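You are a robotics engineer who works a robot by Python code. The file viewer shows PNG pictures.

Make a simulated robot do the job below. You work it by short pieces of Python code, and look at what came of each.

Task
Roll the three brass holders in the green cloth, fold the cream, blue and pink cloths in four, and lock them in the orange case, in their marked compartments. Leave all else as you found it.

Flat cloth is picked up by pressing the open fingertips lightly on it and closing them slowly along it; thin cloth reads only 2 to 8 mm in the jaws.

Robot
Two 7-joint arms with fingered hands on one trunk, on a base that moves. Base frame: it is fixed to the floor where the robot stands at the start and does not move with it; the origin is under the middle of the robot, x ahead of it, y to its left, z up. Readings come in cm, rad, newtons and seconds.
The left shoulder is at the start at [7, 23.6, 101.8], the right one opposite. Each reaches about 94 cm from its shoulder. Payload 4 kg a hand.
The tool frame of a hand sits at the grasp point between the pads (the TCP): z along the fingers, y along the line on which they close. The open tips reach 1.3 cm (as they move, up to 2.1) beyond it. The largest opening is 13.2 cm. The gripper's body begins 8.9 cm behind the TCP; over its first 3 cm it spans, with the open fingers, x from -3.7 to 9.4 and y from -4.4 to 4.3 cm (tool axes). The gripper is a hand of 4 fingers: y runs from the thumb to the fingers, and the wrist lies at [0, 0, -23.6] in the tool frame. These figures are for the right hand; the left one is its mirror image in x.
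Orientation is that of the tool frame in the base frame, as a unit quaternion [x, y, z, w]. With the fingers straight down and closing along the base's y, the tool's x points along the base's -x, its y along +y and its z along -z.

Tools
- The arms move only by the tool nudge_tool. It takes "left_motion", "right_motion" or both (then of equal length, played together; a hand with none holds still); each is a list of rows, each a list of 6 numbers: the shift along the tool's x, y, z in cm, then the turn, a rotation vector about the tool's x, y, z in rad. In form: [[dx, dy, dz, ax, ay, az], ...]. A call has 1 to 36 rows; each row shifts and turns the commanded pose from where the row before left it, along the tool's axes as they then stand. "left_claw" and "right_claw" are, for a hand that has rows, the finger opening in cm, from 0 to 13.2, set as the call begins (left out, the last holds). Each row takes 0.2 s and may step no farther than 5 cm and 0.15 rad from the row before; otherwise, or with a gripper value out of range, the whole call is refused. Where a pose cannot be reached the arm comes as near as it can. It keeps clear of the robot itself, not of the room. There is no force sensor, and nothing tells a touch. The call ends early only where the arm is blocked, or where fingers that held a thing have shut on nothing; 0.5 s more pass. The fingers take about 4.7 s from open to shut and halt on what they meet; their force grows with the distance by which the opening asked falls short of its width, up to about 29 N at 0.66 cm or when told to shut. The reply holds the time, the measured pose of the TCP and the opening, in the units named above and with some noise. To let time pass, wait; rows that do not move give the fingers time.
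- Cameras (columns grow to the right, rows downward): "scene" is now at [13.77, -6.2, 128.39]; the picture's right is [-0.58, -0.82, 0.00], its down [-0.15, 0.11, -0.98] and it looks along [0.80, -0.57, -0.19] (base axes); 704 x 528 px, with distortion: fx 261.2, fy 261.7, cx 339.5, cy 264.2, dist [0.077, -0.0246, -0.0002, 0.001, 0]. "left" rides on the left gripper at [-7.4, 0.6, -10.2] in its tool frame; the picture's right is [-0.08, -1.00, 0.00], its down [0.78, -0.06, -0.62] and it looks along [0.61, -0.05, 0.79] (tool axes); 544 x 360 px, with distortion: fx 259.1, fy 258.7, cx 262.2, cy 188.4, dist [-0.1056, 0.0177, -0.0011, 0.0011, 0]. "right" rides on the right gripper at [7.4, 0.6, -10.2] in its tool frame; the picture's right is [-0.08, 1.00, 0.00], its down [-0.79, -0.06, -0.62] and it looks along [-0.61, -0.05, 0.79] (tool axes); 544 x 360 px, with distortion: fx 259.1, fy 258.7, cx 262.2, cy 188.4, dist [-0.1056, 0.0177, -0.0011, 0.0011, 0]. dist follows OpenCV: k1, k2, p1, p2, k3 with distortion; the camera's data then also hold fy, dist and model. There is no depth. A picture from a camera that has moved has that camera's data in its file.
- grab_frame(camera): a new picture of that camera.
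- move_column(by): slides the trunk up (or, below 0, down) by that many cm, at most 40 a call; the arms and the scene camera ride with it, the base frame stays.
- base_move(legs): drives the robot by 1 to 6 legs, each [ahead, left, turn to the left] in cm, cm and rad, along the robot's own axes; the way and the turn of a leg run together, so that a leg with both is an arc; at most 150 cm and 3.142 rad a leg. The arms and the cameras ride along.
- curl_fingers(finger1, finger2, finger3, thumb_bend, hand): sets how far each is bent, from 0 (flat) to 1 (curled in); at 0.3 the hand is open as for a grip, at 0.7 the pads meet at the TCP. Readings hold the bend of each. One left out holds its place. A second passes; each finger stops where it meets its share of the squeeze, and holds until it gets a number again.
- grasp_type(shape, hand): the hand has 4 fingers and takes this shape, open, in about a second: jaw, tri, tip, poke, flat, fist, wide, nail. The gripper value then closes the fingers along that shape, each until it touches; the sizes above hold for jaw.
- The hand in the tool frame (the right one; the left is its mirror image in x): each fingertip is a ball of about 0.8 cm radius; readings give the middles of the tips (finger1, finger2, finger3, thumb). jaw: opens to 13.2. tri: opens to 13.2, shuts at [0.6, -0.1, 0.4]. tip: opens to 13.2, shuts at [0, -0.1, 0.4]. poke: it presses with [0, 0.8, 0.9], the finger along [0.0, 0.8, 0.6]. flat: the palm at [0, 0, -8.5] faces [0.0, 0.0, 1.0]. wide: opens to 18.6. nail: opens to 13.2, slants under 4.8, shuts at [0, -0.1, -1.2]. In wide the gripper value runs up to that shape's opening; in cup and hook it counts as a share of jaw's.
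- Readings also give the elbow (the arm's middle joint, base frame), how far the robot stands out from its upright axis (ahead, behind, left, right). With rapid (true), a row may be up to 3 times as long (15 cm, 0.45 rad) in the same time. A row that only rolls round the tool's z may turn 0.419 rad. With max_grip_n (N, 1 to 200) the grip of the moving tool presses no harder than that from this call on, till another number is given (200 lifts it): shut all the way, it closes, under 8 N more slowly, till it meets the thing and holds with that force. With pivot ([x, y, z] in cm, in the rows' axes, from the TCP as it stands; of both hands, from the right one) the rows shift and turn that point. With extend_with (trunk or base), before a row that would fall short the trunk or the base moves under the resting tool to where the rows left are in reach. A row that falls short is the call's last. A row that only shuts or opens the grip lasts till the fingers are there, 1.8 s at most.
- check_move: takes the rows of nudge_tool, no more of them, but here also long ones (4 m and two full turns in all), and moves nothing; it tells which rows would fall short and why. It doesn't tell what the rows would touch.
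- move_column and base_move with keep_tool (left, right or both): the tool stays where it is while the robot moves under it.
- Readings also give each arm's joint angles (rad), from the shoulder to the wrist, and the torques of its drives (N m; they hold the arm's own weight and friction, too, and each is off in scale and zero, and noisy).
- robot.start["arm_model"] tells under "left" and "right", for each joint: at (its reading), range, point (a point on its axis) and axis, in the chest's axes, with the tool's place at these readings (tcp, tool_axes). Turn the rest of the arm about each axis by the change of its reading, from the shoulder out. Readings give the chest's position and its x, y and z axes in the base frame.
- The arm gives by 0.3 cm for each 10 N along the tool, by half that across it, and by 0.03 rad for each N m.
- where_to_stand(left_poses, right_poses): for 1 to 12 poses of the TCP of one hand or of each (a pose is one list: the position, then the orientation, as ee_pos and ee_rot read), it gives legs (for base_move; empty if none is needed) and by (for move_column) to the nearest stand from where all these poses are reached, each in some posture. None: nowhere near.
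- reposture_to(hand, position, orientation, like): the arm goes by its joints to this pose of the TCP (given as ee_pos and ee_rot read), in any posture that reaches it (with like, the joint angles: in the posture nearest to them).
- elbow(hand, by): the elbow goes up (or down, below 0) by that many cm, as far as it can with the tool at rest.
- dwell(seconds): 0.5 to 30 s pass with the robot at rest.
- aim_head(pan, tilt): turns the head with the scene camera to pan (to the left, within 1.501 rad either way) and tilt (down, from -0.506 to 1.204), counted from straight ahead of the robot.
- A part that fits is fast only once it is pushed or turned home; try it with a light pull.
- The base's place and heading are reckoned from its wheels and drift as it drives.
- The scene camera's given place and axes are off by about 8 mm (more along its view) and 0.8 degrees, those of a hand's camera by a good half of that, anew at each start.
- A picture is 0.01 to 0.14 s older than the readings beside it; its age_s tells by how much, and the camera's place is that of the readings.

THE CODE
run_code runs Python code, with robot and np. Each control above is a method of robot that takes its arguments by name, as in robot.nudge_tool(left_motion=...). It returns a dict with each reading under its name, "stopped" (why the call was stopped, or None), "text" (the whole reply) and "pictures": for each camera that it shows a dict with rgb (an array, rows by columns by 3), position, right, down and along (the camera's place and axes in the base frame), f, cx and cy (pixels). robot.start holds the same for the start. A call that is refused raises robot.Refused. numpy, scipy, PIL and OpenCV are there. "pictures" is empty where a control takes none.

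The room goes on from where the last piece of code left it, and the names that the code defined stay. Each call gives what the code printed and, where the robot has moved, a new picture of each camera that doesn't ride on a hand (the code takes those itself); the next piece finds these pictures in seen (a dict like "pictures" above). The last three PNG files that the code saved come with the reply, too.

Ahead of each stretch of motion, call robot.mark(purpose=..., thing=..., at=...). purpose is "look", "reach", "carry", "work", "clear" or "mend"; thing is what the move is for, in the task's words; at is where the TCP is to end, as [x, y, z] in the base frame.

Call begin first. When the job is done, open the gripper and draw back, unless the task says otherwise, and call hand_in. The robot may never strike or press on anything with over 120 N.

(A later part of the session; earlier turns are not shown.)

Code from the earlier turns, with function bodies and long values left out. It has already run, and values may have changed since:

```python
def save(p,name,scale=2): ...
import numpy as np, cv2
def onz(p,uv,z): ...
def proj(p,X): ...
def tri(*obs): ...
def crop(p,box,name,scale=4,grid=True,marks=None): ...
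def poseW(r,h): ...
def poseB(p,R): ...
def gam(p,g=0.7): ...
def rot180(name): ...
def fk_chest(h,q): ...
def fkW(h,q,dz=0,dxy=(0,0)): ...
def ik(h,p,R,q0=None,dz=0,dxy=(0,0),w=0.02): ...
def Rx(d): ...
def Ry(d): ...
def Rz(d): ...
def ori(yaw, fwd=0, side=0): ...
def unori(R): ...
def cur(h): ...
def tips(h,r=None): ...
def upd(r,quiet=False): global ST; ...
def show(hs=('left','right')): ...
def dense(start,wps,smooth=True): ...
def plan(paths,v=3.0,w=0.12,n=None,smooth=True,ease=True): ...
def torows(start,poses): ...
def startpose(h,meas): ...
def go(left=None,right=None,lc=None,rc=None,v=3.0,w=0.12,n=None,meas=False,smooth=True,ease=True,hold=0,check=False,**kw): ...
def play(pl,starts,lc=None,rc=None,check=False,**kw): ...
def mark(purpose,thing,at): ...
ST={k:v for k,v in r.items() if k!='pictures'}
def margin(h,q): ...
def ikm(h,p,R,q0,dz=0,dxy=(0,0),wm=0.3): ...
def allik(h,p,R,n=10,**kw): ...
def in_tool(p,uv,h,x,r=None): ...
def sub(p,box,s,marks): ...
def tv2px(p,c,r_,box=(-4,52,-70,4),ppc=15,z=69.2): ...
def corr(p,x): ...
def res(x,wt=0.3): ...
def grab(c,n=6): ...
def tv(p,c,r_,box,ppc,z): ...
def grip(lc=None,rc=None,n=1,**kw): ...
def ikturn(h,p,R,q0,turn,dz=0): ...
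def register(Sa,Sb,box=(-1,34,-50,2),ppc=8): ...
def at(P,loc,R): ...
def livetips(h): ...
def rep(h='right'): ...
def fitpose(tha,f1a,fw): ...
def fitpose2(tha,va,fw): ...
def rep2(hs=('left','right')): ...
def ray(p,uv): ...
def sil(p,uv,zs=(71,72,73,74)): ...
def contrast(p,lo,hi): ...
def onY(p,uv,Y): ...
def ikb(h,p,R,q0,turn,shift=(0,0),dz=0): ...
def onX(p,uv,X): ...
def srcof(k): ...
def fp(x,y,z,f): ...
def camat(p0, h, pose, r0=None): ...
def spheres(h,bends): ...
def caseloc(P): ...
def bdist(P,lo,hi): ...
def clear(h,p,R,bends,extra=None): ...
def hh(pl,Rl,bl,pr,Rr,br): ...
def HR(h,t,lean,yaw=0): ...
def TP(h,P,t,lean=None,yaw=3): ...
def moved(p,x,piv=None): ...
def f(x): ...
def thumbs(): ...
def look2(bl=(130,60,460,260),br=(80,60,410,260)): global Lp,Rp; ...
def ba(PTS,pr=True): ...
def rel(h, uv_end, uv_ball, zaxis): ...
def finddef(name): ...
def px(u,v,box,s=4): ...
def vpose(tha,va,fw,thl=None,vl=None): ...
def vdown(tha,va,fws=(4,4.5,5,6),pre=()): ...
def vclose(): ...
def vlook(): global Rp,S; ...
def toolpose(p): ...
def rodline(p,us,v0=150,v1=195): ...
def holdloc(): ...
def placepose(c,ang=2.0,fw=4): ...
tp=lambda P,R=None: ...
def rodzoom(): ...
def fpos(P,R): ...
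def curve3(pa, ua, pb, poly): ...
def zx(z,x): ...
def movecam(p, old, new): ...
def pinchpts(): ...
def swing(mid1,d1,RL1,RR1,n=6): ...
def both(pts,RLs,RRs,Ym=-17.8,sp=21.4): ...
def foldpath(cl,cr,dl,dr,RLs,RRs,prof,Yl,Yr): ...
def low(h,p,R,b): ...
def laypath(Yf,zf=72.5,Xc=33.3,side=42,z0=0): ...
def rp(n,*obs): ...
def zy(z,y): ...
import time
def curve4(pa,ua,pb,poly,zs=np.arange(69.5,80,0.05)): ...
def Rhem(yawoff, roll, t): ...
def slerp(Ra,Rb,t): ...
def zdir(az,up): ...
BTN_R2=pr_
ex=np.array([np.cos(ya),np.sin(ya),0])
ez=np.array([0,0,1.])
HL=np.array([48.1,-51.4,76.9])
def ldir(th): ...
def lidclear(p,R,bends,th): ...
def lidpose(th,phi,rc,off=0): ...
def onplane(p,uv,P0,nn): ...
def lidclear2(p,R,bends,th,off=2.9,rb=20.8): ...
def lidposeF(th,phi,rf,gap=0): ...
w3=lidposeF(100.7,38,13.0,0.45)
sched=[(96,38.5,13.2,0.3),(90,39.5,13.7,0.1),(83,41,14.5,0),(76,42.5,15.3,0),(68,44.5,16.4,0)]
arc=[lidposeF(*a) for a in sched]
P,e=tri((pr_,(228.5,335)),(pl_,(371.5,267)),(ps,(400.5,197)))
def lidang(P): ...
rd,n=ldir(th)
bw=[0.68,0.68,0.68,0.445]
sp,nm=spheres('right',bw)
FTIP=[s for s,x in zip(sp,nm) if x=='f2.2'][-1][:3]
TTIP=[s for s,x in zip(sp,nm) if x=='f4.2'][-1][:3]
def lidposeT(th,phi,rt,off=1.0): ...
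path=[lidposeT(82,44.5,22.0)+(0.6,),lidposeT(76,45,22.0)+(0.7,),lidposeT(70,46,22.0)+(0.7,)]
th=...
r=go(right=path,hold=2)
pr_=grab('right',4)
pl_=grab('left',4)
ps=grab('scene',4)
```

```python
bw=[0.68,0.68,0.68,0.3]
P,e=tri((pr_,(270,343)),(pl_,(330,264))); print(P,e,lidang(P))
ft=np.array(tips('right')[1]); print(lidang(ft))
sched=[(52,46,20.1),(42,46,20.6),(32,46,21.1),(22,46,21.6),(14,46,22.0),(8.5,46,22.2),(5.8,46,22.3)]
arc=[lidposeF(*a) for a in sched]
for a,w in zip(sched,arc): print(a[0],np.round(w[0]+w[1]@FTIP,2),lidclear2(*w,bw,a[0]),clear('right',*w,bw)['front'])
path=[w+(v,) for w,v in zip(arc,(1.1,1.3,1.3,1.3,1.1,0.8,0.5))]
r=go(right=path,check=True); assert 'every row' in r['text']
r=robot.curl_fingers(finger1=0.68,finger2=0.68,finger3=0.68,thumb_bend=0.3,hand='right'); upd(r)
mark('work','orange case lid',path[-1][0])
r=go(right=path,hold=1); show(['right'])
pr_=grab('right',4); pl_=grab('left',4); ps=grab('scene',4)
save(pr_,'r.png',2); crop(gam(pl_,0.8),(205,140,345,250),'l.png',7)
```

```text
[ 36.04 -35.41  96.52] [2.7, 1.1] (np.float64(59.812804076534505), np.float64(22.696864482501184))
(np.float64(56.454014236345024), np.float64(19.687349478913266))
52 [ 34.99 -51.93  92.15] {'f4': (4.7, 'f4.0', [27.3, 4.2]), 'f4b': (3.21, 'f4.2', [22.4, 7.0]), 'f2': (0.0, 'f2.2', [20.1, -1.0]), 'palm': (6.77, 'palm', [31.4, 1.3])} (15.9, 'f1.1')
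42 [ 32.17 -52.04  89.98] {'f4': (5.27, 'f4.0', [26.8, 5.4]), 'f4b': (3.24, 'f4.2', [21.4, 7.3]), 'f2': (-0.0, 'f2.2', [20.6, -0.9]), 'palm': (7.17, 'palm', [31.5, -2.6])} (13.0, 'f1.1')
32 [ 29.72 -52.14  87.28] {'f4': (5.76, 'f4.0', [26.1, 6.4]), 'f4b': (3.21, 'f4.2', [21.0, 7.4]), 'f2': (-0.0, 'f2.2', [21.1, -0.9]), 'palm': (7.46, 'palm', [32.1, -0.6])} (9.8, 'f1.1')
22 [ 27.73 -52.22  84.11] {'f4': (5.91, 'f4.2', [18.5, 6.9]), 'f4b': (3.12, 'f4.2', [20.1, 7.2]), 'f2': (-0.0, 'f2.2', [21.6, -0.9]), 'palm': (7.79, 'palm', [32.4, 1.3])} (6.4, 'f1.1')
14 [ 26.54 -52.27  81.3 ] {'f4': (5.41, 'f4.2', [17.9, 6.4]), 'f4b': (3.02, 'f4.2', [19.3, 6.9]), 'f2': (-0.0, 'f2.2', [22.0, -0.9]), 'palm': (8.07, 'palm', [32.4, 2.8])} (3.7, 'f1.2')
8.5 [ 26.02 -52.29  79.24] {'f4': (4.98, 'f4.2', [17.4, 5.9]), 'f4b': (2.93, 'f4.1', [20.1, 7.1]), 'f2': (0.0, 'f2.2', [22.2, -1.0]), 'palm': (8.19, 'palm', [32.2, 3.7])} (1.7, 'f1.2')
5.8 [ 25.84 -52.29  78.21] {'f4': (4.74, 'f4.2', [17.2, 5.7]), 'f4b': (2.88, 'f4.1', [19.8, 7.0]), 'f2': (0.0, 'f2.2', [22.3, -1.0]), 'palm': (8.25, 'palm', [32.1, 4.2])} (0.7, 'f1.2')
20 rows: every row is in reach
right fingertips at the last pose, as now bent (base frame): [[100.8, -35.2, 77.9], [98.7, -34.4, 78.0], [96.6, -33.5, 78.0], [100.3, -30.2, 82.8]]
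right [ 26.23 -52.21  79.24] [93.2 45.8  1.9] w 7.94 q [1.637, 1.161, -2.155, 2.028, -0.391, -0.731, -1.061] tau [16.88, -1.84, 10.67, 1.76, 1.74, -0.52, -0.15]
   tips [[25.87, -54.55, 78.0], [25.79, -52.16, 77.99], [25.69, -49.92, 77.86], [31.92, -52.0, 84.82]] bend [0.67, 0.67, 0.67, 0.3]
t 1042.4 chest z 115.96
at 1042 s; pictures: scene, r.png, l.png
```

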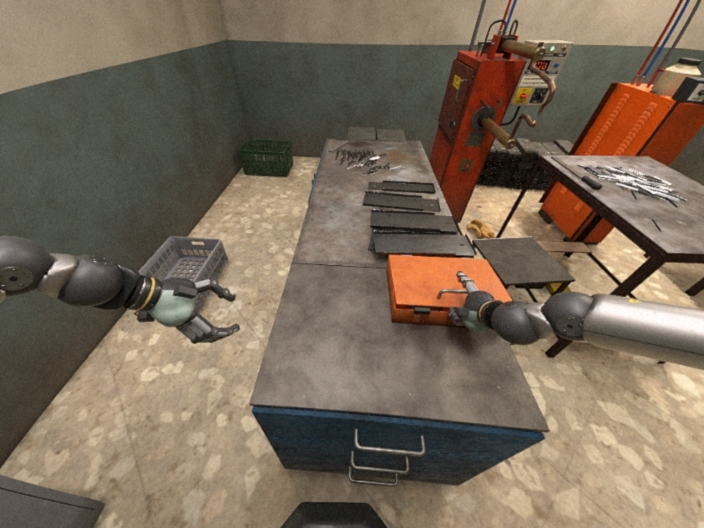

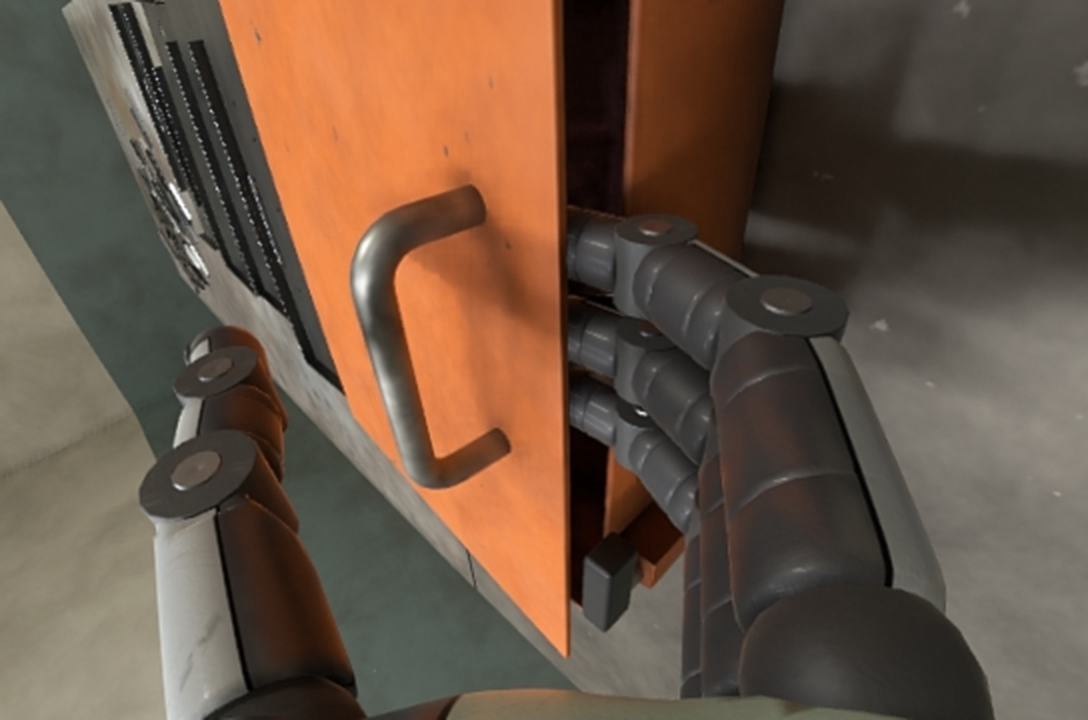

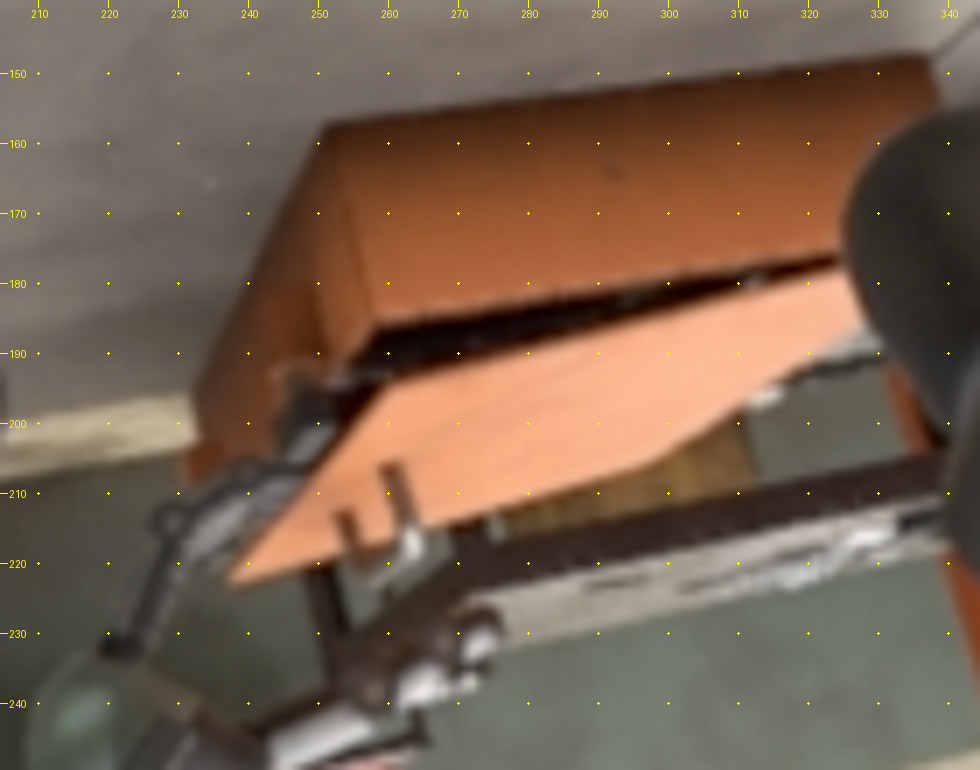

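```python
pR,RR=startpose('right',False)
d=[(-0.5,-0.1),(-0.85,-0.4),(-1.1,-0.8),(-1.8,-0.9)]
path=[(pR+ex*a+ez*c,RR,v) for (a,c),v in zip(d,(0.25,0.2,0.2,0.4))]
path.append((pR-ex*4.5+ez*1.5,RR,1.0))
r=go(right=path,check=True); assert 'every row' in r['text']
mark('clear','orange case lid',path[-1][0])
r=go(right=path,hold=1); show(['right'])
time.sleep(1)
pr_=grab('right',4); pl_=grab('left',4); ps=grab('scene',4)
save(pr_,'r.png',2); crop(gam(pl_,0.8),(205,140,345,250),'l.png',7)
```

```text
14 rows: every row is in reach
right fingertips at the last pose, as now bent (base frame): [[99.2, -39.4, 79.5], [97.1, -38.5, 79.5], [94.9, -37.8, 79.4], [99.2, -32.9, 86.3]]
right [ 21.67 -52.36  80.82] [93.2 45.8  1.9] w 7.84 q [1.651, 1.278, -2.147, 2.187, -0.426, -0.798, -1.082] tau [12.14, -1.26, 7.93, 1.28, 1.19, -0.51, -0.14]
   tips [[21.37, -54.67, 79.72], [21.22, -52.39, 79.63], [21.16, -50.05, 79.68], [27.36, -52.15, 86.4]] bend [0.68, 0.68, 0.68, 0.3]
t 1046.3 chest z 115.96
at 1046 s; pictures: scene, r.png, l.png
```

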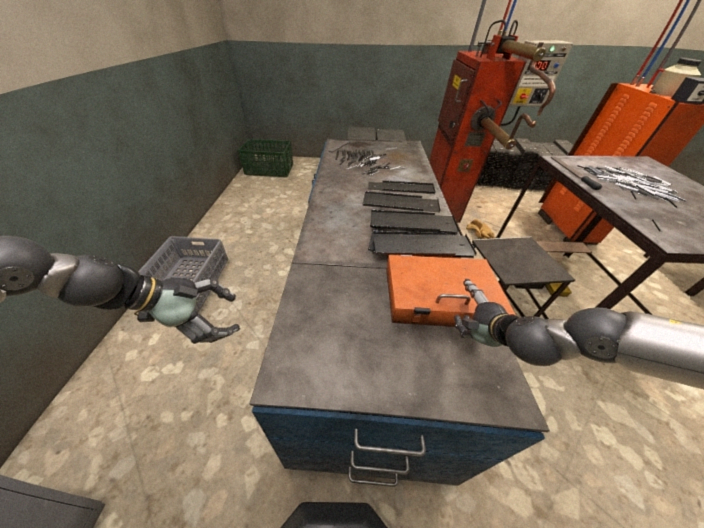

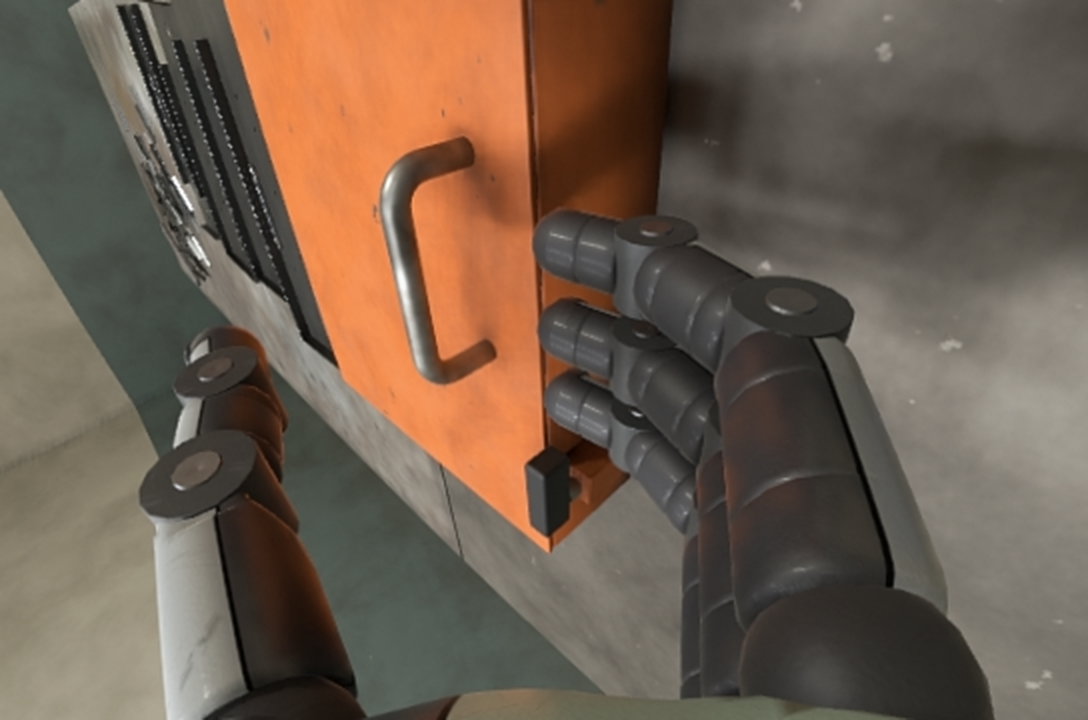

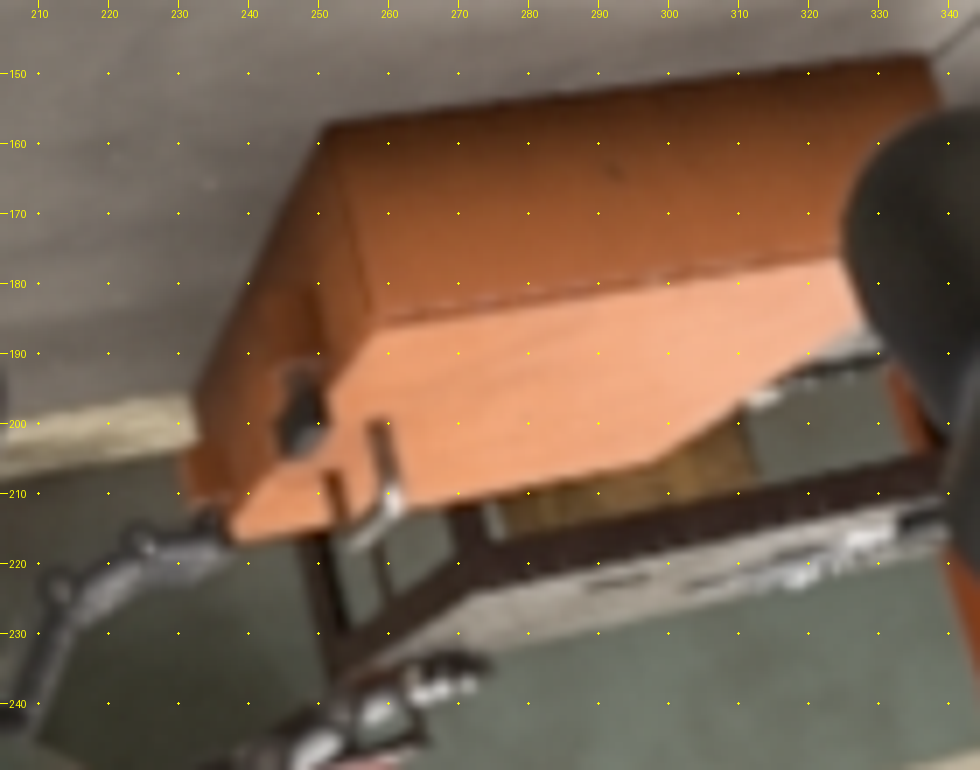

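```python
BTN_R3=pr_
crop(gam(pr_,0.6),(250,210,325,285),'r.png',13,marks=[np.array(x) for x in [(23.85,-44.62,78.3),(23.68,-40.61,78.3),(24.75,-40.53,78.3),(24.88,-44.57,78.3),(25.2,-36.1,76.7)]])
```

```text
Traceback (most recent call last):
  File "code405", line 2, in <module>
    crop(gam(pr_,0.6),(250,210,325,285),'r.png',13,marks=[np.array(x) for x in [(23.85,-44.62,78.3),(23.68,-40.61,78.3),(24.75,-40.53,78.3),(24.88,-44.57,78.3),(25.2,-36.1,76.7)]])
    ~~~~^^^^^^^^^^^^^^^^^^^^^^^^^^^^^^^^^^^^^^^^^^^^^^^^^^^^^^^^^^^^^^^^^^^^^^^^^^^^^^^^^^^^^^^^^^^^^^^^^^^^^^^^^^^^^^^^^^^^^^^^^^^^^^^^^^^^^^^^^^^^^^^^^^^^^^^^^^^^^^^^^^^^^^^^^^^^
ValueError: too many values to unpack (expected 2)
at 1046 s; pictures: none, as the robot has not moved
```

```python
pts=[(23.85,-44.62,78.3),(23.68,-40.61,78.3),(24.75,-40.53,78.3),(24.88,-44.57,78.3),(25.2,-36.1,76.7)]
crop(gam(pr_,0.6),(250,210,325,285),'r.png',13,marks=[np.array(proj(pr_,np.array(x))).ravel()[:2] for x in pts])
```

```text
at 1046 s; pictures: r.png
```

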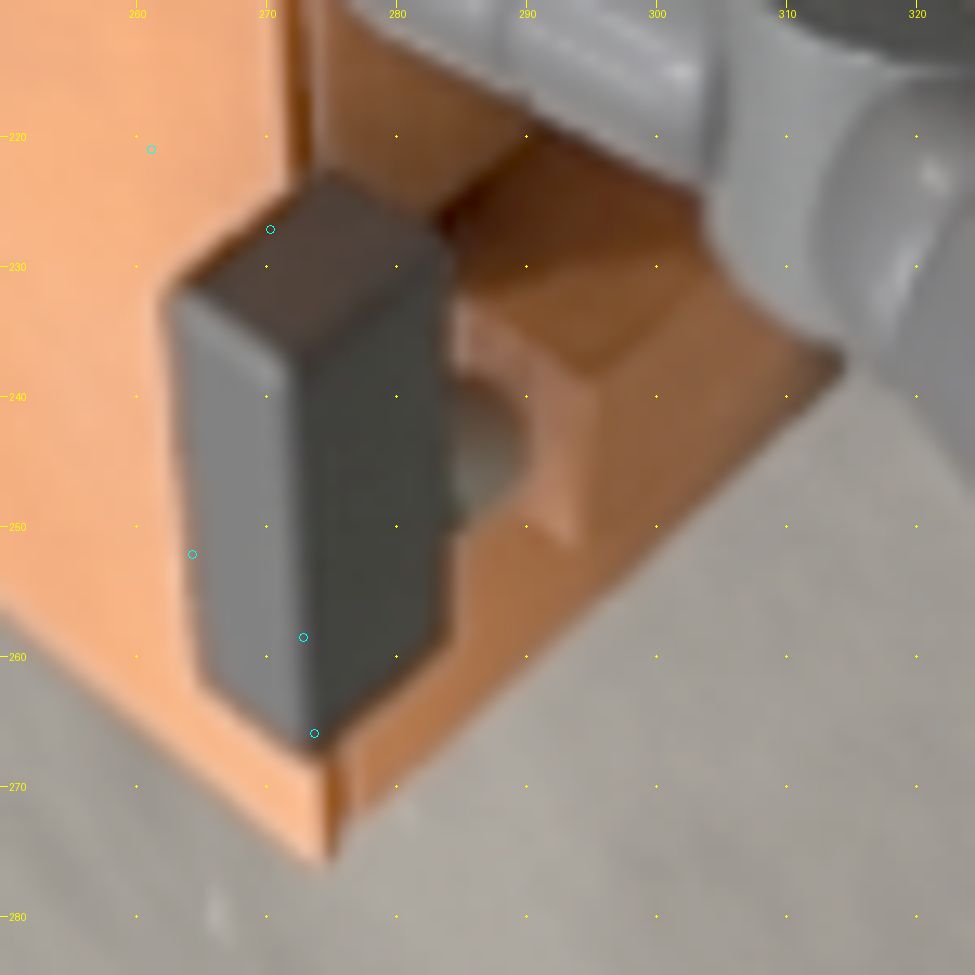

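```python
T_=np.array(livetips('right')); print(T_)
crop(gam(pr_,0.6),(240,90,360,230),'r.png',7,marks=[np.array(proj(pr_,x)).ravel()[:2] for x in T_])
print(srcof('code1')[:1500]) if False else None
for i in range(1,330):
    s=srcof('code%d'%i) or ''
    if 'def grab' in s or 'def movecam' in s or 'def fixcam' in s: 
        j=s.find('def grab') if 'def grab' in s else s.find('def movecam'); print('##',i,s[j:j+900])
```

```text
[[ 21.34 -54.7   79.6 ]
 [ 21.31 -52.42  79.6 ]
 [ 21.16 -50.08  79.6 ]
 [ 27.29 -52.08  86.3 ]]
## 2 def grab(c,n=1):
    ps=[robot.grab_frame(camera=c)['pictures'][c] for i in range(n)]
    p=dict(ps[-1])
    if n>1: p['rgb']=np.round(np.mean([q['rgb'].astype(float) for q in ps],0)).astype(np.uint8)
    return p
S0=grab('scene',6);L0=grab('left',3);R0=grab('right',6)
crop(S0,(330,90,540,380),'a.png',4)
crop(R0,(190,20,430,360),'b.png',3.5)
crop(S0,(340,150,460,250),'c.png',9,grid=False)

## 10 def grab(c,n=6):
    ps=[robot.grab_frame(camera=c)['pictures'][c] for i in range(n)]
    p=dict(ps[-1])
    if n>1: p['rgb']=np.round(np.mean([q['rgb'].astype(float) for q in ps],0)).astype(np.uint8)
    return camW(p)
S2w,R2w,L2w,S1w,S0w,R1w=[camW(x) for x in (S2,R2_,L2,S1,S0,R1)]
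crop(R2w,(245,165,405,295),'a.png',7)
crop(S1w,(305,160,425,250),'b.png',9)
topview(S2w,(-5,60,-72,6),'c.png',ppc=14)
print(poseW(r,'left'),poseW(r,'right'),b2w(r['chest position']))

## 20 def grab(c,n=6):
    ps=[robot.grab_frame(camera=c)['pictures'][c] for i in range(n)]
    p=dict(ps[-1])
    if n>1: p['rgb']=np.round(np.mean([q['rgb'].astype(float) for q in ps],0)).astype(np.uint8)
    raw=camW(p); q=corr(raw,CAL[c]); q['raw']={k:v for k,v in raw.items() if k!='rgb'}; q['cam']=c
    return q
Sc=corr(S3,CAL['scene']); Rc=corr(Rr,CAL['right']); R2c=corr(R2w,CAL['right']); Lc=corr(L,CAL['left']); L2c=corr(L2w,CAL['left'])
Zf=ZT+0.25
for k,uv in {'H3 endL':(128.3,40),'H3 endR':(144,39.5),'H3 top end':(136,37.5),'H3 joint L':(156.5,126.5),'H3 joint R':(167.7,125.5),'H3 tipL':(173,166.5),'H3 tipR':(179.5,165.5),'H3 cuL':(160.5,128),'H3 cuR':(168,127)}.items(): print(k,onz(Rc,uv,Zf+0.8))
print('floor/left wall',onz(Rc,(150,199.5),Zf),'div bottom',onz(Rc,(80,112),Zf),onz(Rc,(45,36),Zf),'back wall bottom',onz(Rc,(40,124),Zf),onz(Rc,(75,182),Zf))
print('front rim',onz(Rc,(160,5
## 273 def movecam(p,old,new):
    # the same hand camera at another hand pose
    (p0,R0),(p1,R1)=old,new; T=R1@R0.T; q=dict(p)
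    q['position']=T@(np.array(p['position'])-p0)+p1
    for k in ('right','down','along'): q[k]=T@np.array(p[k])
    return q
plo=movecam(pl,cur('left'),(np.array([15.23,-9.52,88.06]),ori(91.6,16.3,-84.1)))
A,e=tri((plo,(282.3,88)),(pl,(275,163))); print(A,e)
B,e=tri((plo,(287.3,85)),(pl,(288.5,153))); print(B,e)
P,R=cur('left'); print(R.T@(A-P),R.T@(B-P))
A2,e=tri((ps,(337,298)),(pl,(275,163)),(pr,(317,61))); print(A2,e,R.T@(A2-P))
at 1046 s; pictures: scene, r.png
```

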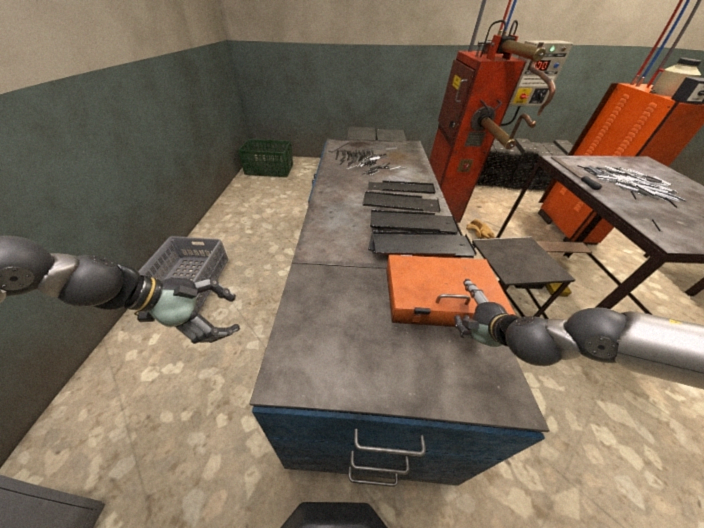

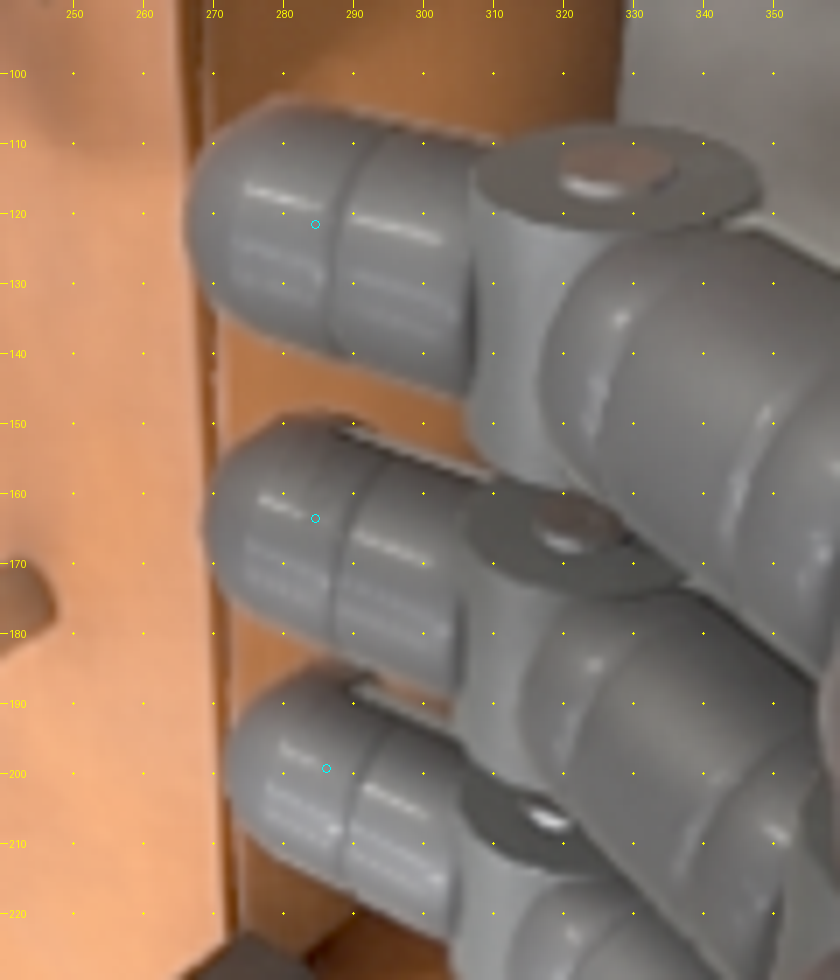

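```python
RB=ori(92.3,0,0); Hh=np.array([24.9,-61.3,82.0])
path=[(np.array([22,-56,84]),ori(92.3,24,0)),(Hh,RB,1.3)]
r=go(right=path+[(Hh+[0,0,-3.5],RB),(Hh+[0,0,-3.5],ori(150,0,0)),(Hh+[0,0,-3.5],ori(200,0,0))],check=True); assert 'every row' in r['text']
mark('reach','right turn button',Hh+[0,0,-3.5])
r=go(right=path,v=1.8,w=0.1,rc=2.1,hold=3); show(['right'])
pr_=grab('right',4); BTN_R4=pr_
crop(gam(pr_,0.7),(180,40,360,240),'r.png',5)
```

```text
26 rows: every row is in reach
right fingertips at the last pose, as now bent (base frame): [[107.9, -36.5, 78.1], [107.7, -38.8, 78.1], [107.6, -41.1, 78.1], [98.8, -38.2, 78.4]]
right [ 25.02 -61.16  82.14] [92.5 -0.  -0.4] w 2.05 q [1.826, 0.857, -2.1, 1.342, -1.283, 0.229, -1.066] tau [19.85, -3.0, 7.98, -1.48, 0.01, -0.14, -0.08]
   tips [[23.37, -63.5, 81.63], [23.16, -61.25, 81.7], [23.14, -58.94, 81.67], [27.06, -61.05, 81.74]] bend [0.64, 0.64, 0.64, 0.64]
t 1049.2 chest z 115.91
at 1049 s; pictures: scene, r.png
```

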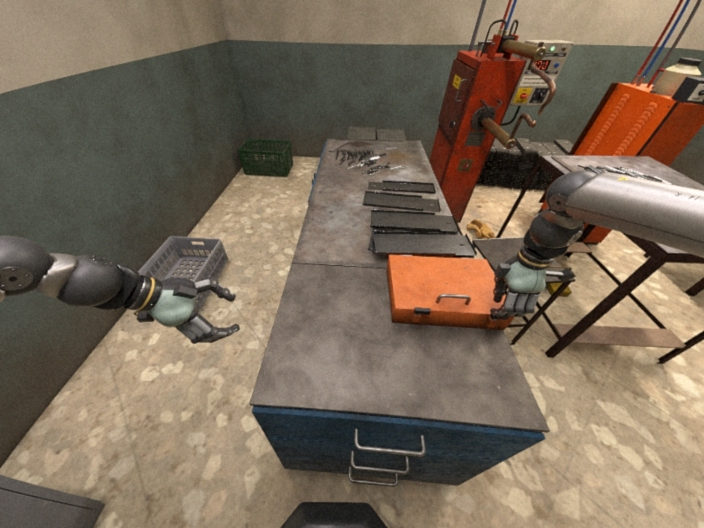

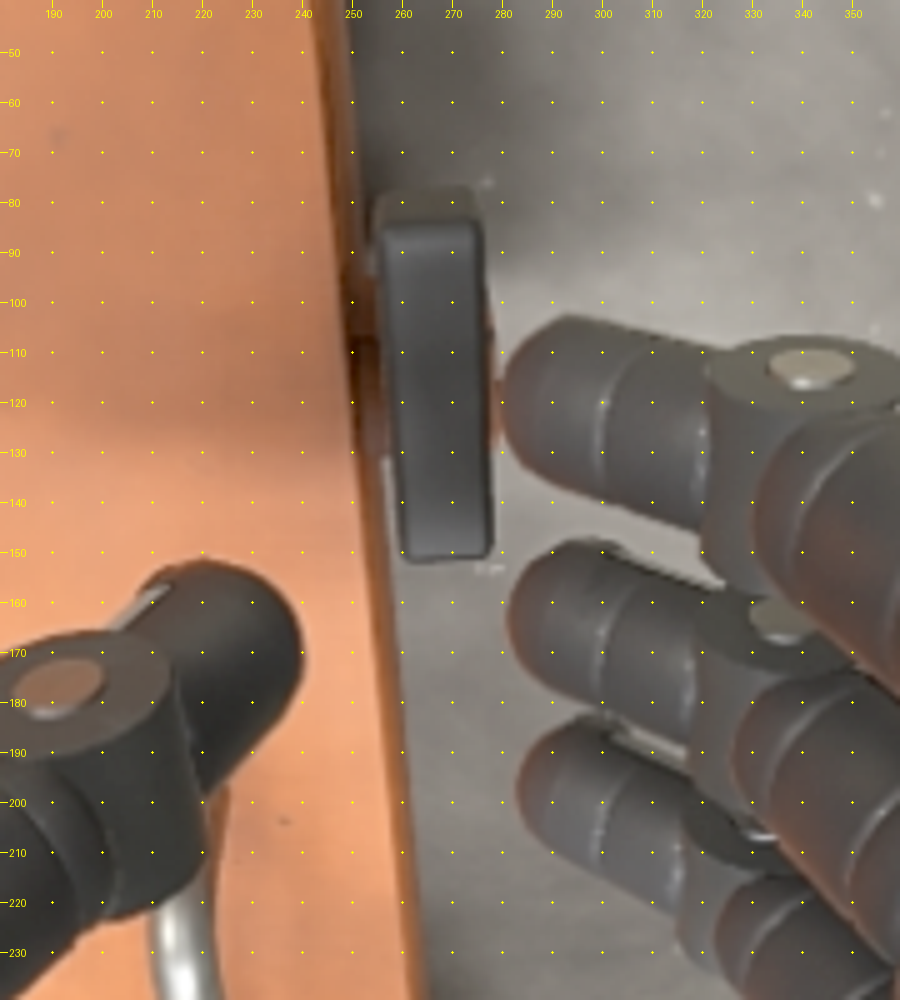

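```python
c4=[(255.5,83.5),(276,83.5),(278,151.5),(260,152)]
c2=[(67,57),(61,42),(113.5,34),(118.5,49)]
for z in (78.0,78.3,78.6,78.9):
    A=np.array([onz(pr_,uv,z) for uv in c4]); B=np.array([onz(BTN_R2,uv,z) for uv in c2])
    print(z,np.round(A[:,:2],2).tolist(),round(np.linalg.norm(A[:2].mean(0)-A[2:].mean(0)),2),round(np.linalg.norm(B[:2].mean(0)-B[2:].mean(0)),2),np.round(A.mean(0)-B.mean(0),2))
print('bottom of end face',[np.round(onz(pr_,(265,77),z),2) for z in (76.7,77,77.3)])
print('lid edge',[np.round(onz(pr_,uv,77.05),2) for uv in [(242,40),(251,140),(261,235)]])
```

```text
78.0 [[25.24, -64.28], [24.11, -64.24], [24.0, -59.92], [25.16, -59.93]] 4.33 4.16 [-0.35  1.01  0.  ]
78.3 [[25.23, -64.36], [24.12, -64.32], [24.01, -60.1], [25.15, -60.1]] 4.24 4.09 [-0.32  0.69  0.  ]
78.6 [[25.22, -64.44], [24.14, -64.4], [24.03, -60.27], [25.14, -60.27]] 4.15 4.03 [-0.28  0.37  0.  ]
78.9 [[25.21, -64.52], [24.15, -64.49], [24.04, -60.44], [25.13, -60.44]] 4.07 3.97 [-0.25  0.05  0.  ]
bottom of end face [array([ 24.7 , -64.28,  76.7 ]), array([ 24.7 , -64.35,  77.  ]), array([ 24.7 , -64.43,  77.3 ])]
lid edge [array([ 25.89, -66.39,  77.05]), array([ 25.75, -60.32,  77.05]), array([ 25.42, -50.95,  77.05])]
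at 1049 s; pictures: none, as the robot has not moved
```

```python
GB=np.array([24.42,-61.25,78.4]); RB=ori(91.8,0,0.3)
mark('reach','right turn button',GB)
r=go(right=[(GB+[0,0,1.8],RB,0.8),(GB,RB,0.45)],hold=1); rep('right')
pr_=grab('right',4); BTN_R5=pr_; ps=grab('scene',4)
crop(gam(pr_,0.7),(180,60,360,240),'r.png',5); crop(ps,(470,280,540,335),'s.png',12)
```

```text
cmd z 78.40 meas [ 24.51 -61.15  78.54] [92.  -0.1  0.1] tau [19.93, -1.72, 7.61, -1.07, -0.06, -0.03, -0.13] tips z [78.05 78.1  77.93 78.14]
at 1051 s; pictures: scene, r.png, s.png
```

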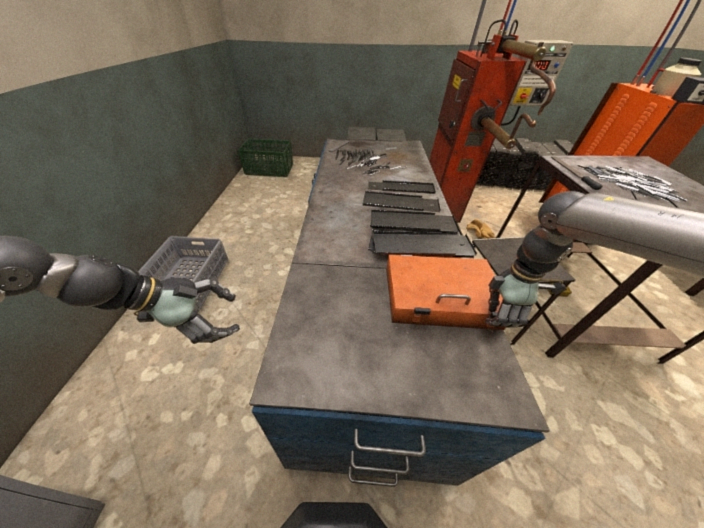

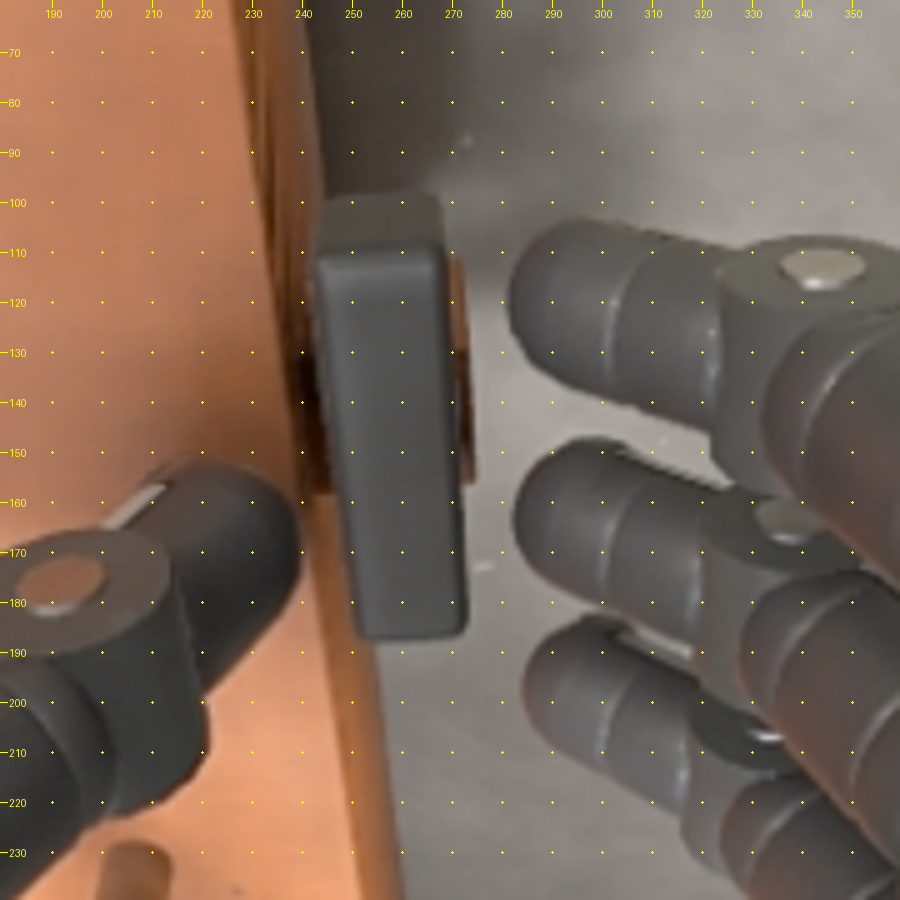

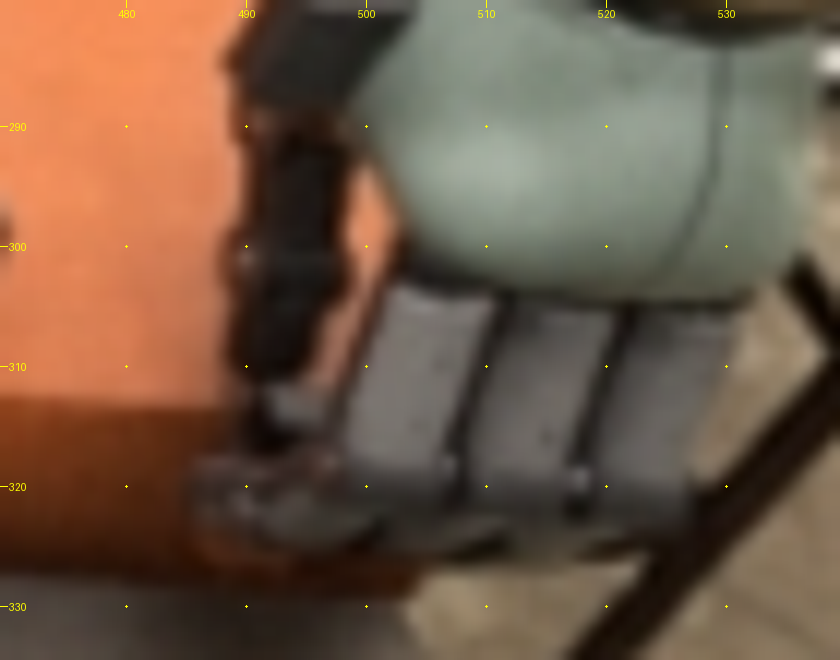

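```python
c5=[(243,110.5),(268.5,108.5),(273.5,187),(251,187.5)]
Q=[tri((BTN_R4,a),(BTN_R5,c)) for a,c in zip(c4,c5)]
for q in Q: print(q)
zt=np.mean([q[0][2] for q in Q]); print(zt)
assert 78.1<zt<79.0
dz=min(0.0,zt-78.45)
G=GB+[0,0,dz]
path=[(G,ori(91.8+a,0,0.3)) for a in (25,50)]
r=go(right=path,w=0.07,check=True); assert 'every row' in r['text']
mark('work','right turn button',G)
r=go(right=path,w=0.07); rep('right')
pr_=grab('right',4); ps=grab('scene',4)
crop(gam(pr_,0.7),(160,40,380,260),'r.png',4)
```

```text
(array([ 25.17, -64.56,  79.11]), [0.8, 1.1])
(array([ 24.13, -64.44,  78.73]), [0.3, 0.3])
(array([ 24.  , -60.29,  78.64]), [0.4, 0.5])
(array([ 25.13, -60.26,  78.58]), [0.2, 0.2])
78.76443711703348
14 rows: every row is in reach
right fingertips at the last pose, as now bent (base frame): [[109.3, -39.7, 78.0], [107.2, -40.7, 78.0], [105.2, -41.8, 77.9], [105.5, -37.3, 78.1]]
cmd z 78.40 meas [ 24.45 -61.25  78.54] [141.7  -0.1  -0.2] tau [20.69, -3.59, 7.62, -1.97, 0.5, -0.02, -0.11] tips z [78.06 78.11 77.93 78.13]
at 1054 s; pictures: scene, r.png
```

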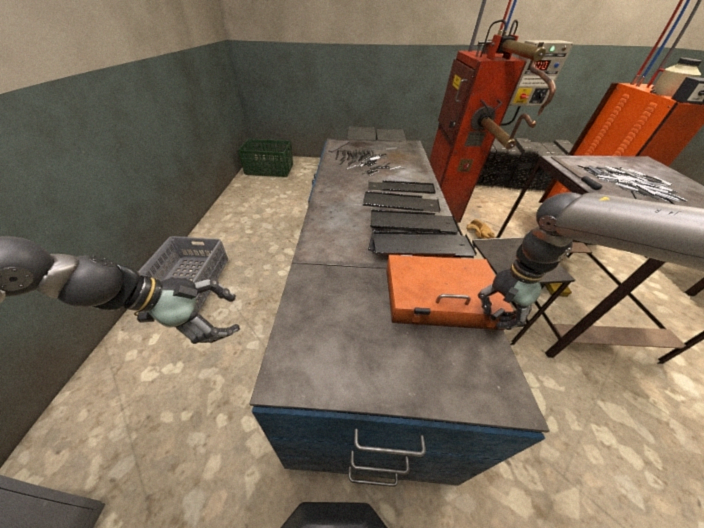

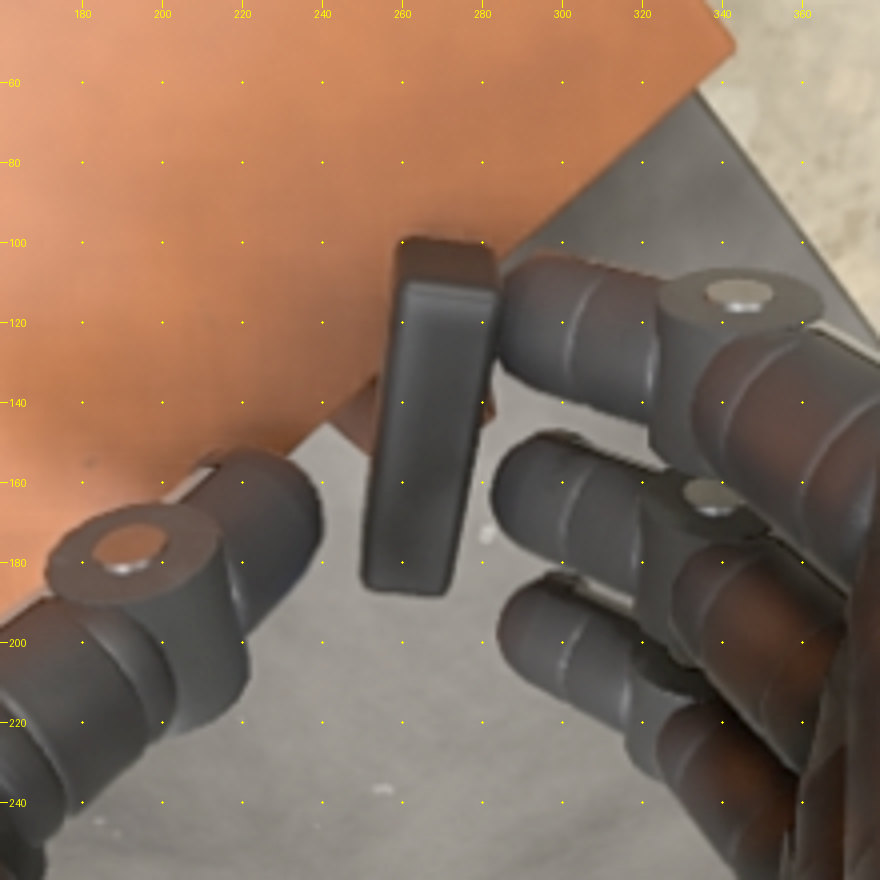

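```python
def barang(p,c,z):
    A=np.array([onz(p,uv,z) for uv in c]); d=A[:2].mean(0)-A[2:].mean(0); return np.degrees(np.arctan2(d[1],d[0])),A.mean(0)
print(barang(pr_,[(260,110),(284,112),(271.5,188),(250,187)],78.65))
G2=G+[0.03,0.05,0.15]
path=[(G2,ori(91.8+a,0,0.3)) for a in (76,101.5)]
r=go(right=path,w=0.07,check=True); assert 'every row' in r['text']
r=go(right=path,w=0.07,hold=1); rep('right')
pr_=grab('right',4); ps=grab('scene',4)
crop(gam(pr_,0.7),(160,40,380,260),'r.png',4)
```

```text
(np.float64(-49.54424103135179), array([ 25.12, -62.17,  78.65]))
14 rows: every row is in reach
right fingertips at the last pose, as now bent (base frame): [[108.6, -37.1, 78.2], [108.1, -39.4, 78.2], [107.7, -41.6, 78.1], [104.4, -38.7, 78.3]]
cmd z 78.55 meas [ 24.49 -61.16  78.68] [-166.8   -0.1   -0.1] tau [20.2, -3.98, 8.31, -1.06, 0.73, 0.3, -0.14] tips z [78.07 78.24 78.07 78.28]
at 1058 s; pictures: scene, r.png
```

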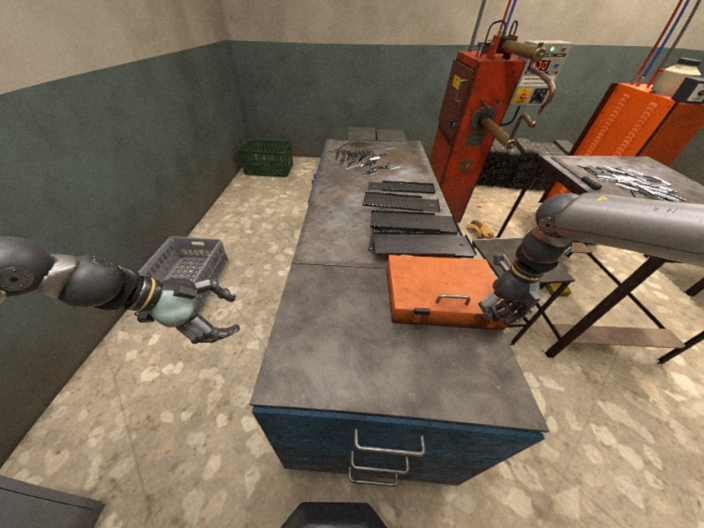

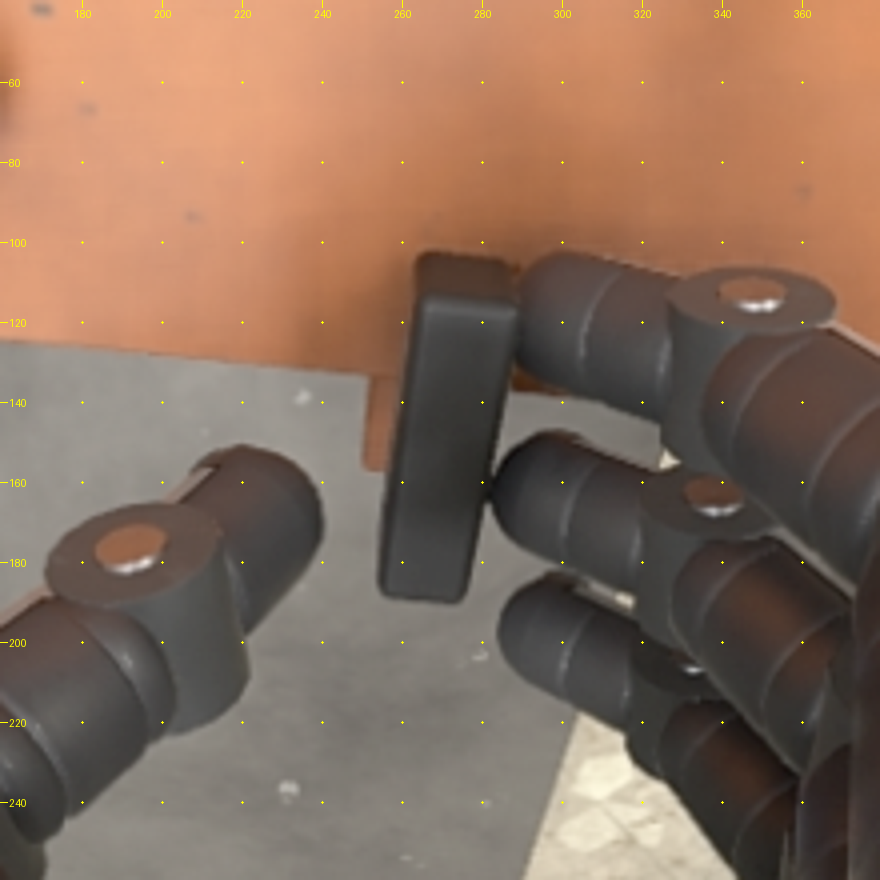

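```python
print(barang(pr_,[(264,113.5),(288,115),(275.5,190),(254,189)],78.65))
e1_=onz(pr_,(162,124),77.3); e2_=onz(pr_,(300,137.5),77.3); d=e1_-e2_; print(e1_,e2_,np.degrees(np.arctan2(d[1],d[0]))-90)
print(ST['right_bend'])
```

```text
(np.float64(2.4512186183380535), array([ 25.37, -61.52,  78.65]))
[ 25.59 -56.11  77.3 ] [ 25.85 -63.02  77.3 ] 2.126186380483432
[0.62, 0.64, 0.64, 0.64]
at 1058 s; pictures: none, as the robot has not moved
```

```python
HLb=np.array([23.75,-41.0,82.0]); RB=ori(92,0,0.3)
path=[(G2+[0,-0.1,1.0],ori(188,0,0.3),0.6),(G2+[-0.3,0.3,4.5],ori(180,0,0.3),1.3),(np.array([23.5,-51,84.5]),ori(135,0,0.3),1.8),(HLb,RB,1.5)]
r=go(right=path+[(HLb+[0,0,-3.5],RB),(HLb+[0,0,-3.5],ori(150,0,0)),(HLb+[0,0,-3.5],ori(196,0,0))],check=True); assert 'every row' in r['text']
mark('reach','left turn button',HLb+[0,0,-3.5])
r=go(right=path,w=0.13,hold=2); show(['right'])
pr_=grab('right',4); BTN_R6=pr_; ps=grab('scene',6)
crop(gam(pr_,0.7),(180,40,360,240),'r.png',5); crop(ps,(470,280,540,335),'s.png',12)
```

```text
36 rows: every row is in reach
right fingertips at the last pose, as now bent (base frame): [[89.9, -29.6, 77.9], [89.4, -31.8, 78.0], [89.1, -34.1, 77.9], [85.6, -31.3, 78.1]]
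right [ 23.87 -40.84  82.01] [92.3  0.2 -0.2] w 2.02 q [1.778, 0.552, -1.997, 1.496, -1.267, 0.192, -0.602] tau [22.02, -0.56, 8.16, -1.03, 0.07, 0.03, -0.08]
   tips [[22.18, -43.16, 81.43], [22.01, -40.92, 81.56], [21.94, -38.66, 81.38], [25.91, -40.73, 81.62]] bend [0.64, 0.64, 0.64, 0.64]
t 1062.5 chest z 115.95
at 1063 s; pictures: scene, r.png, s.png
```

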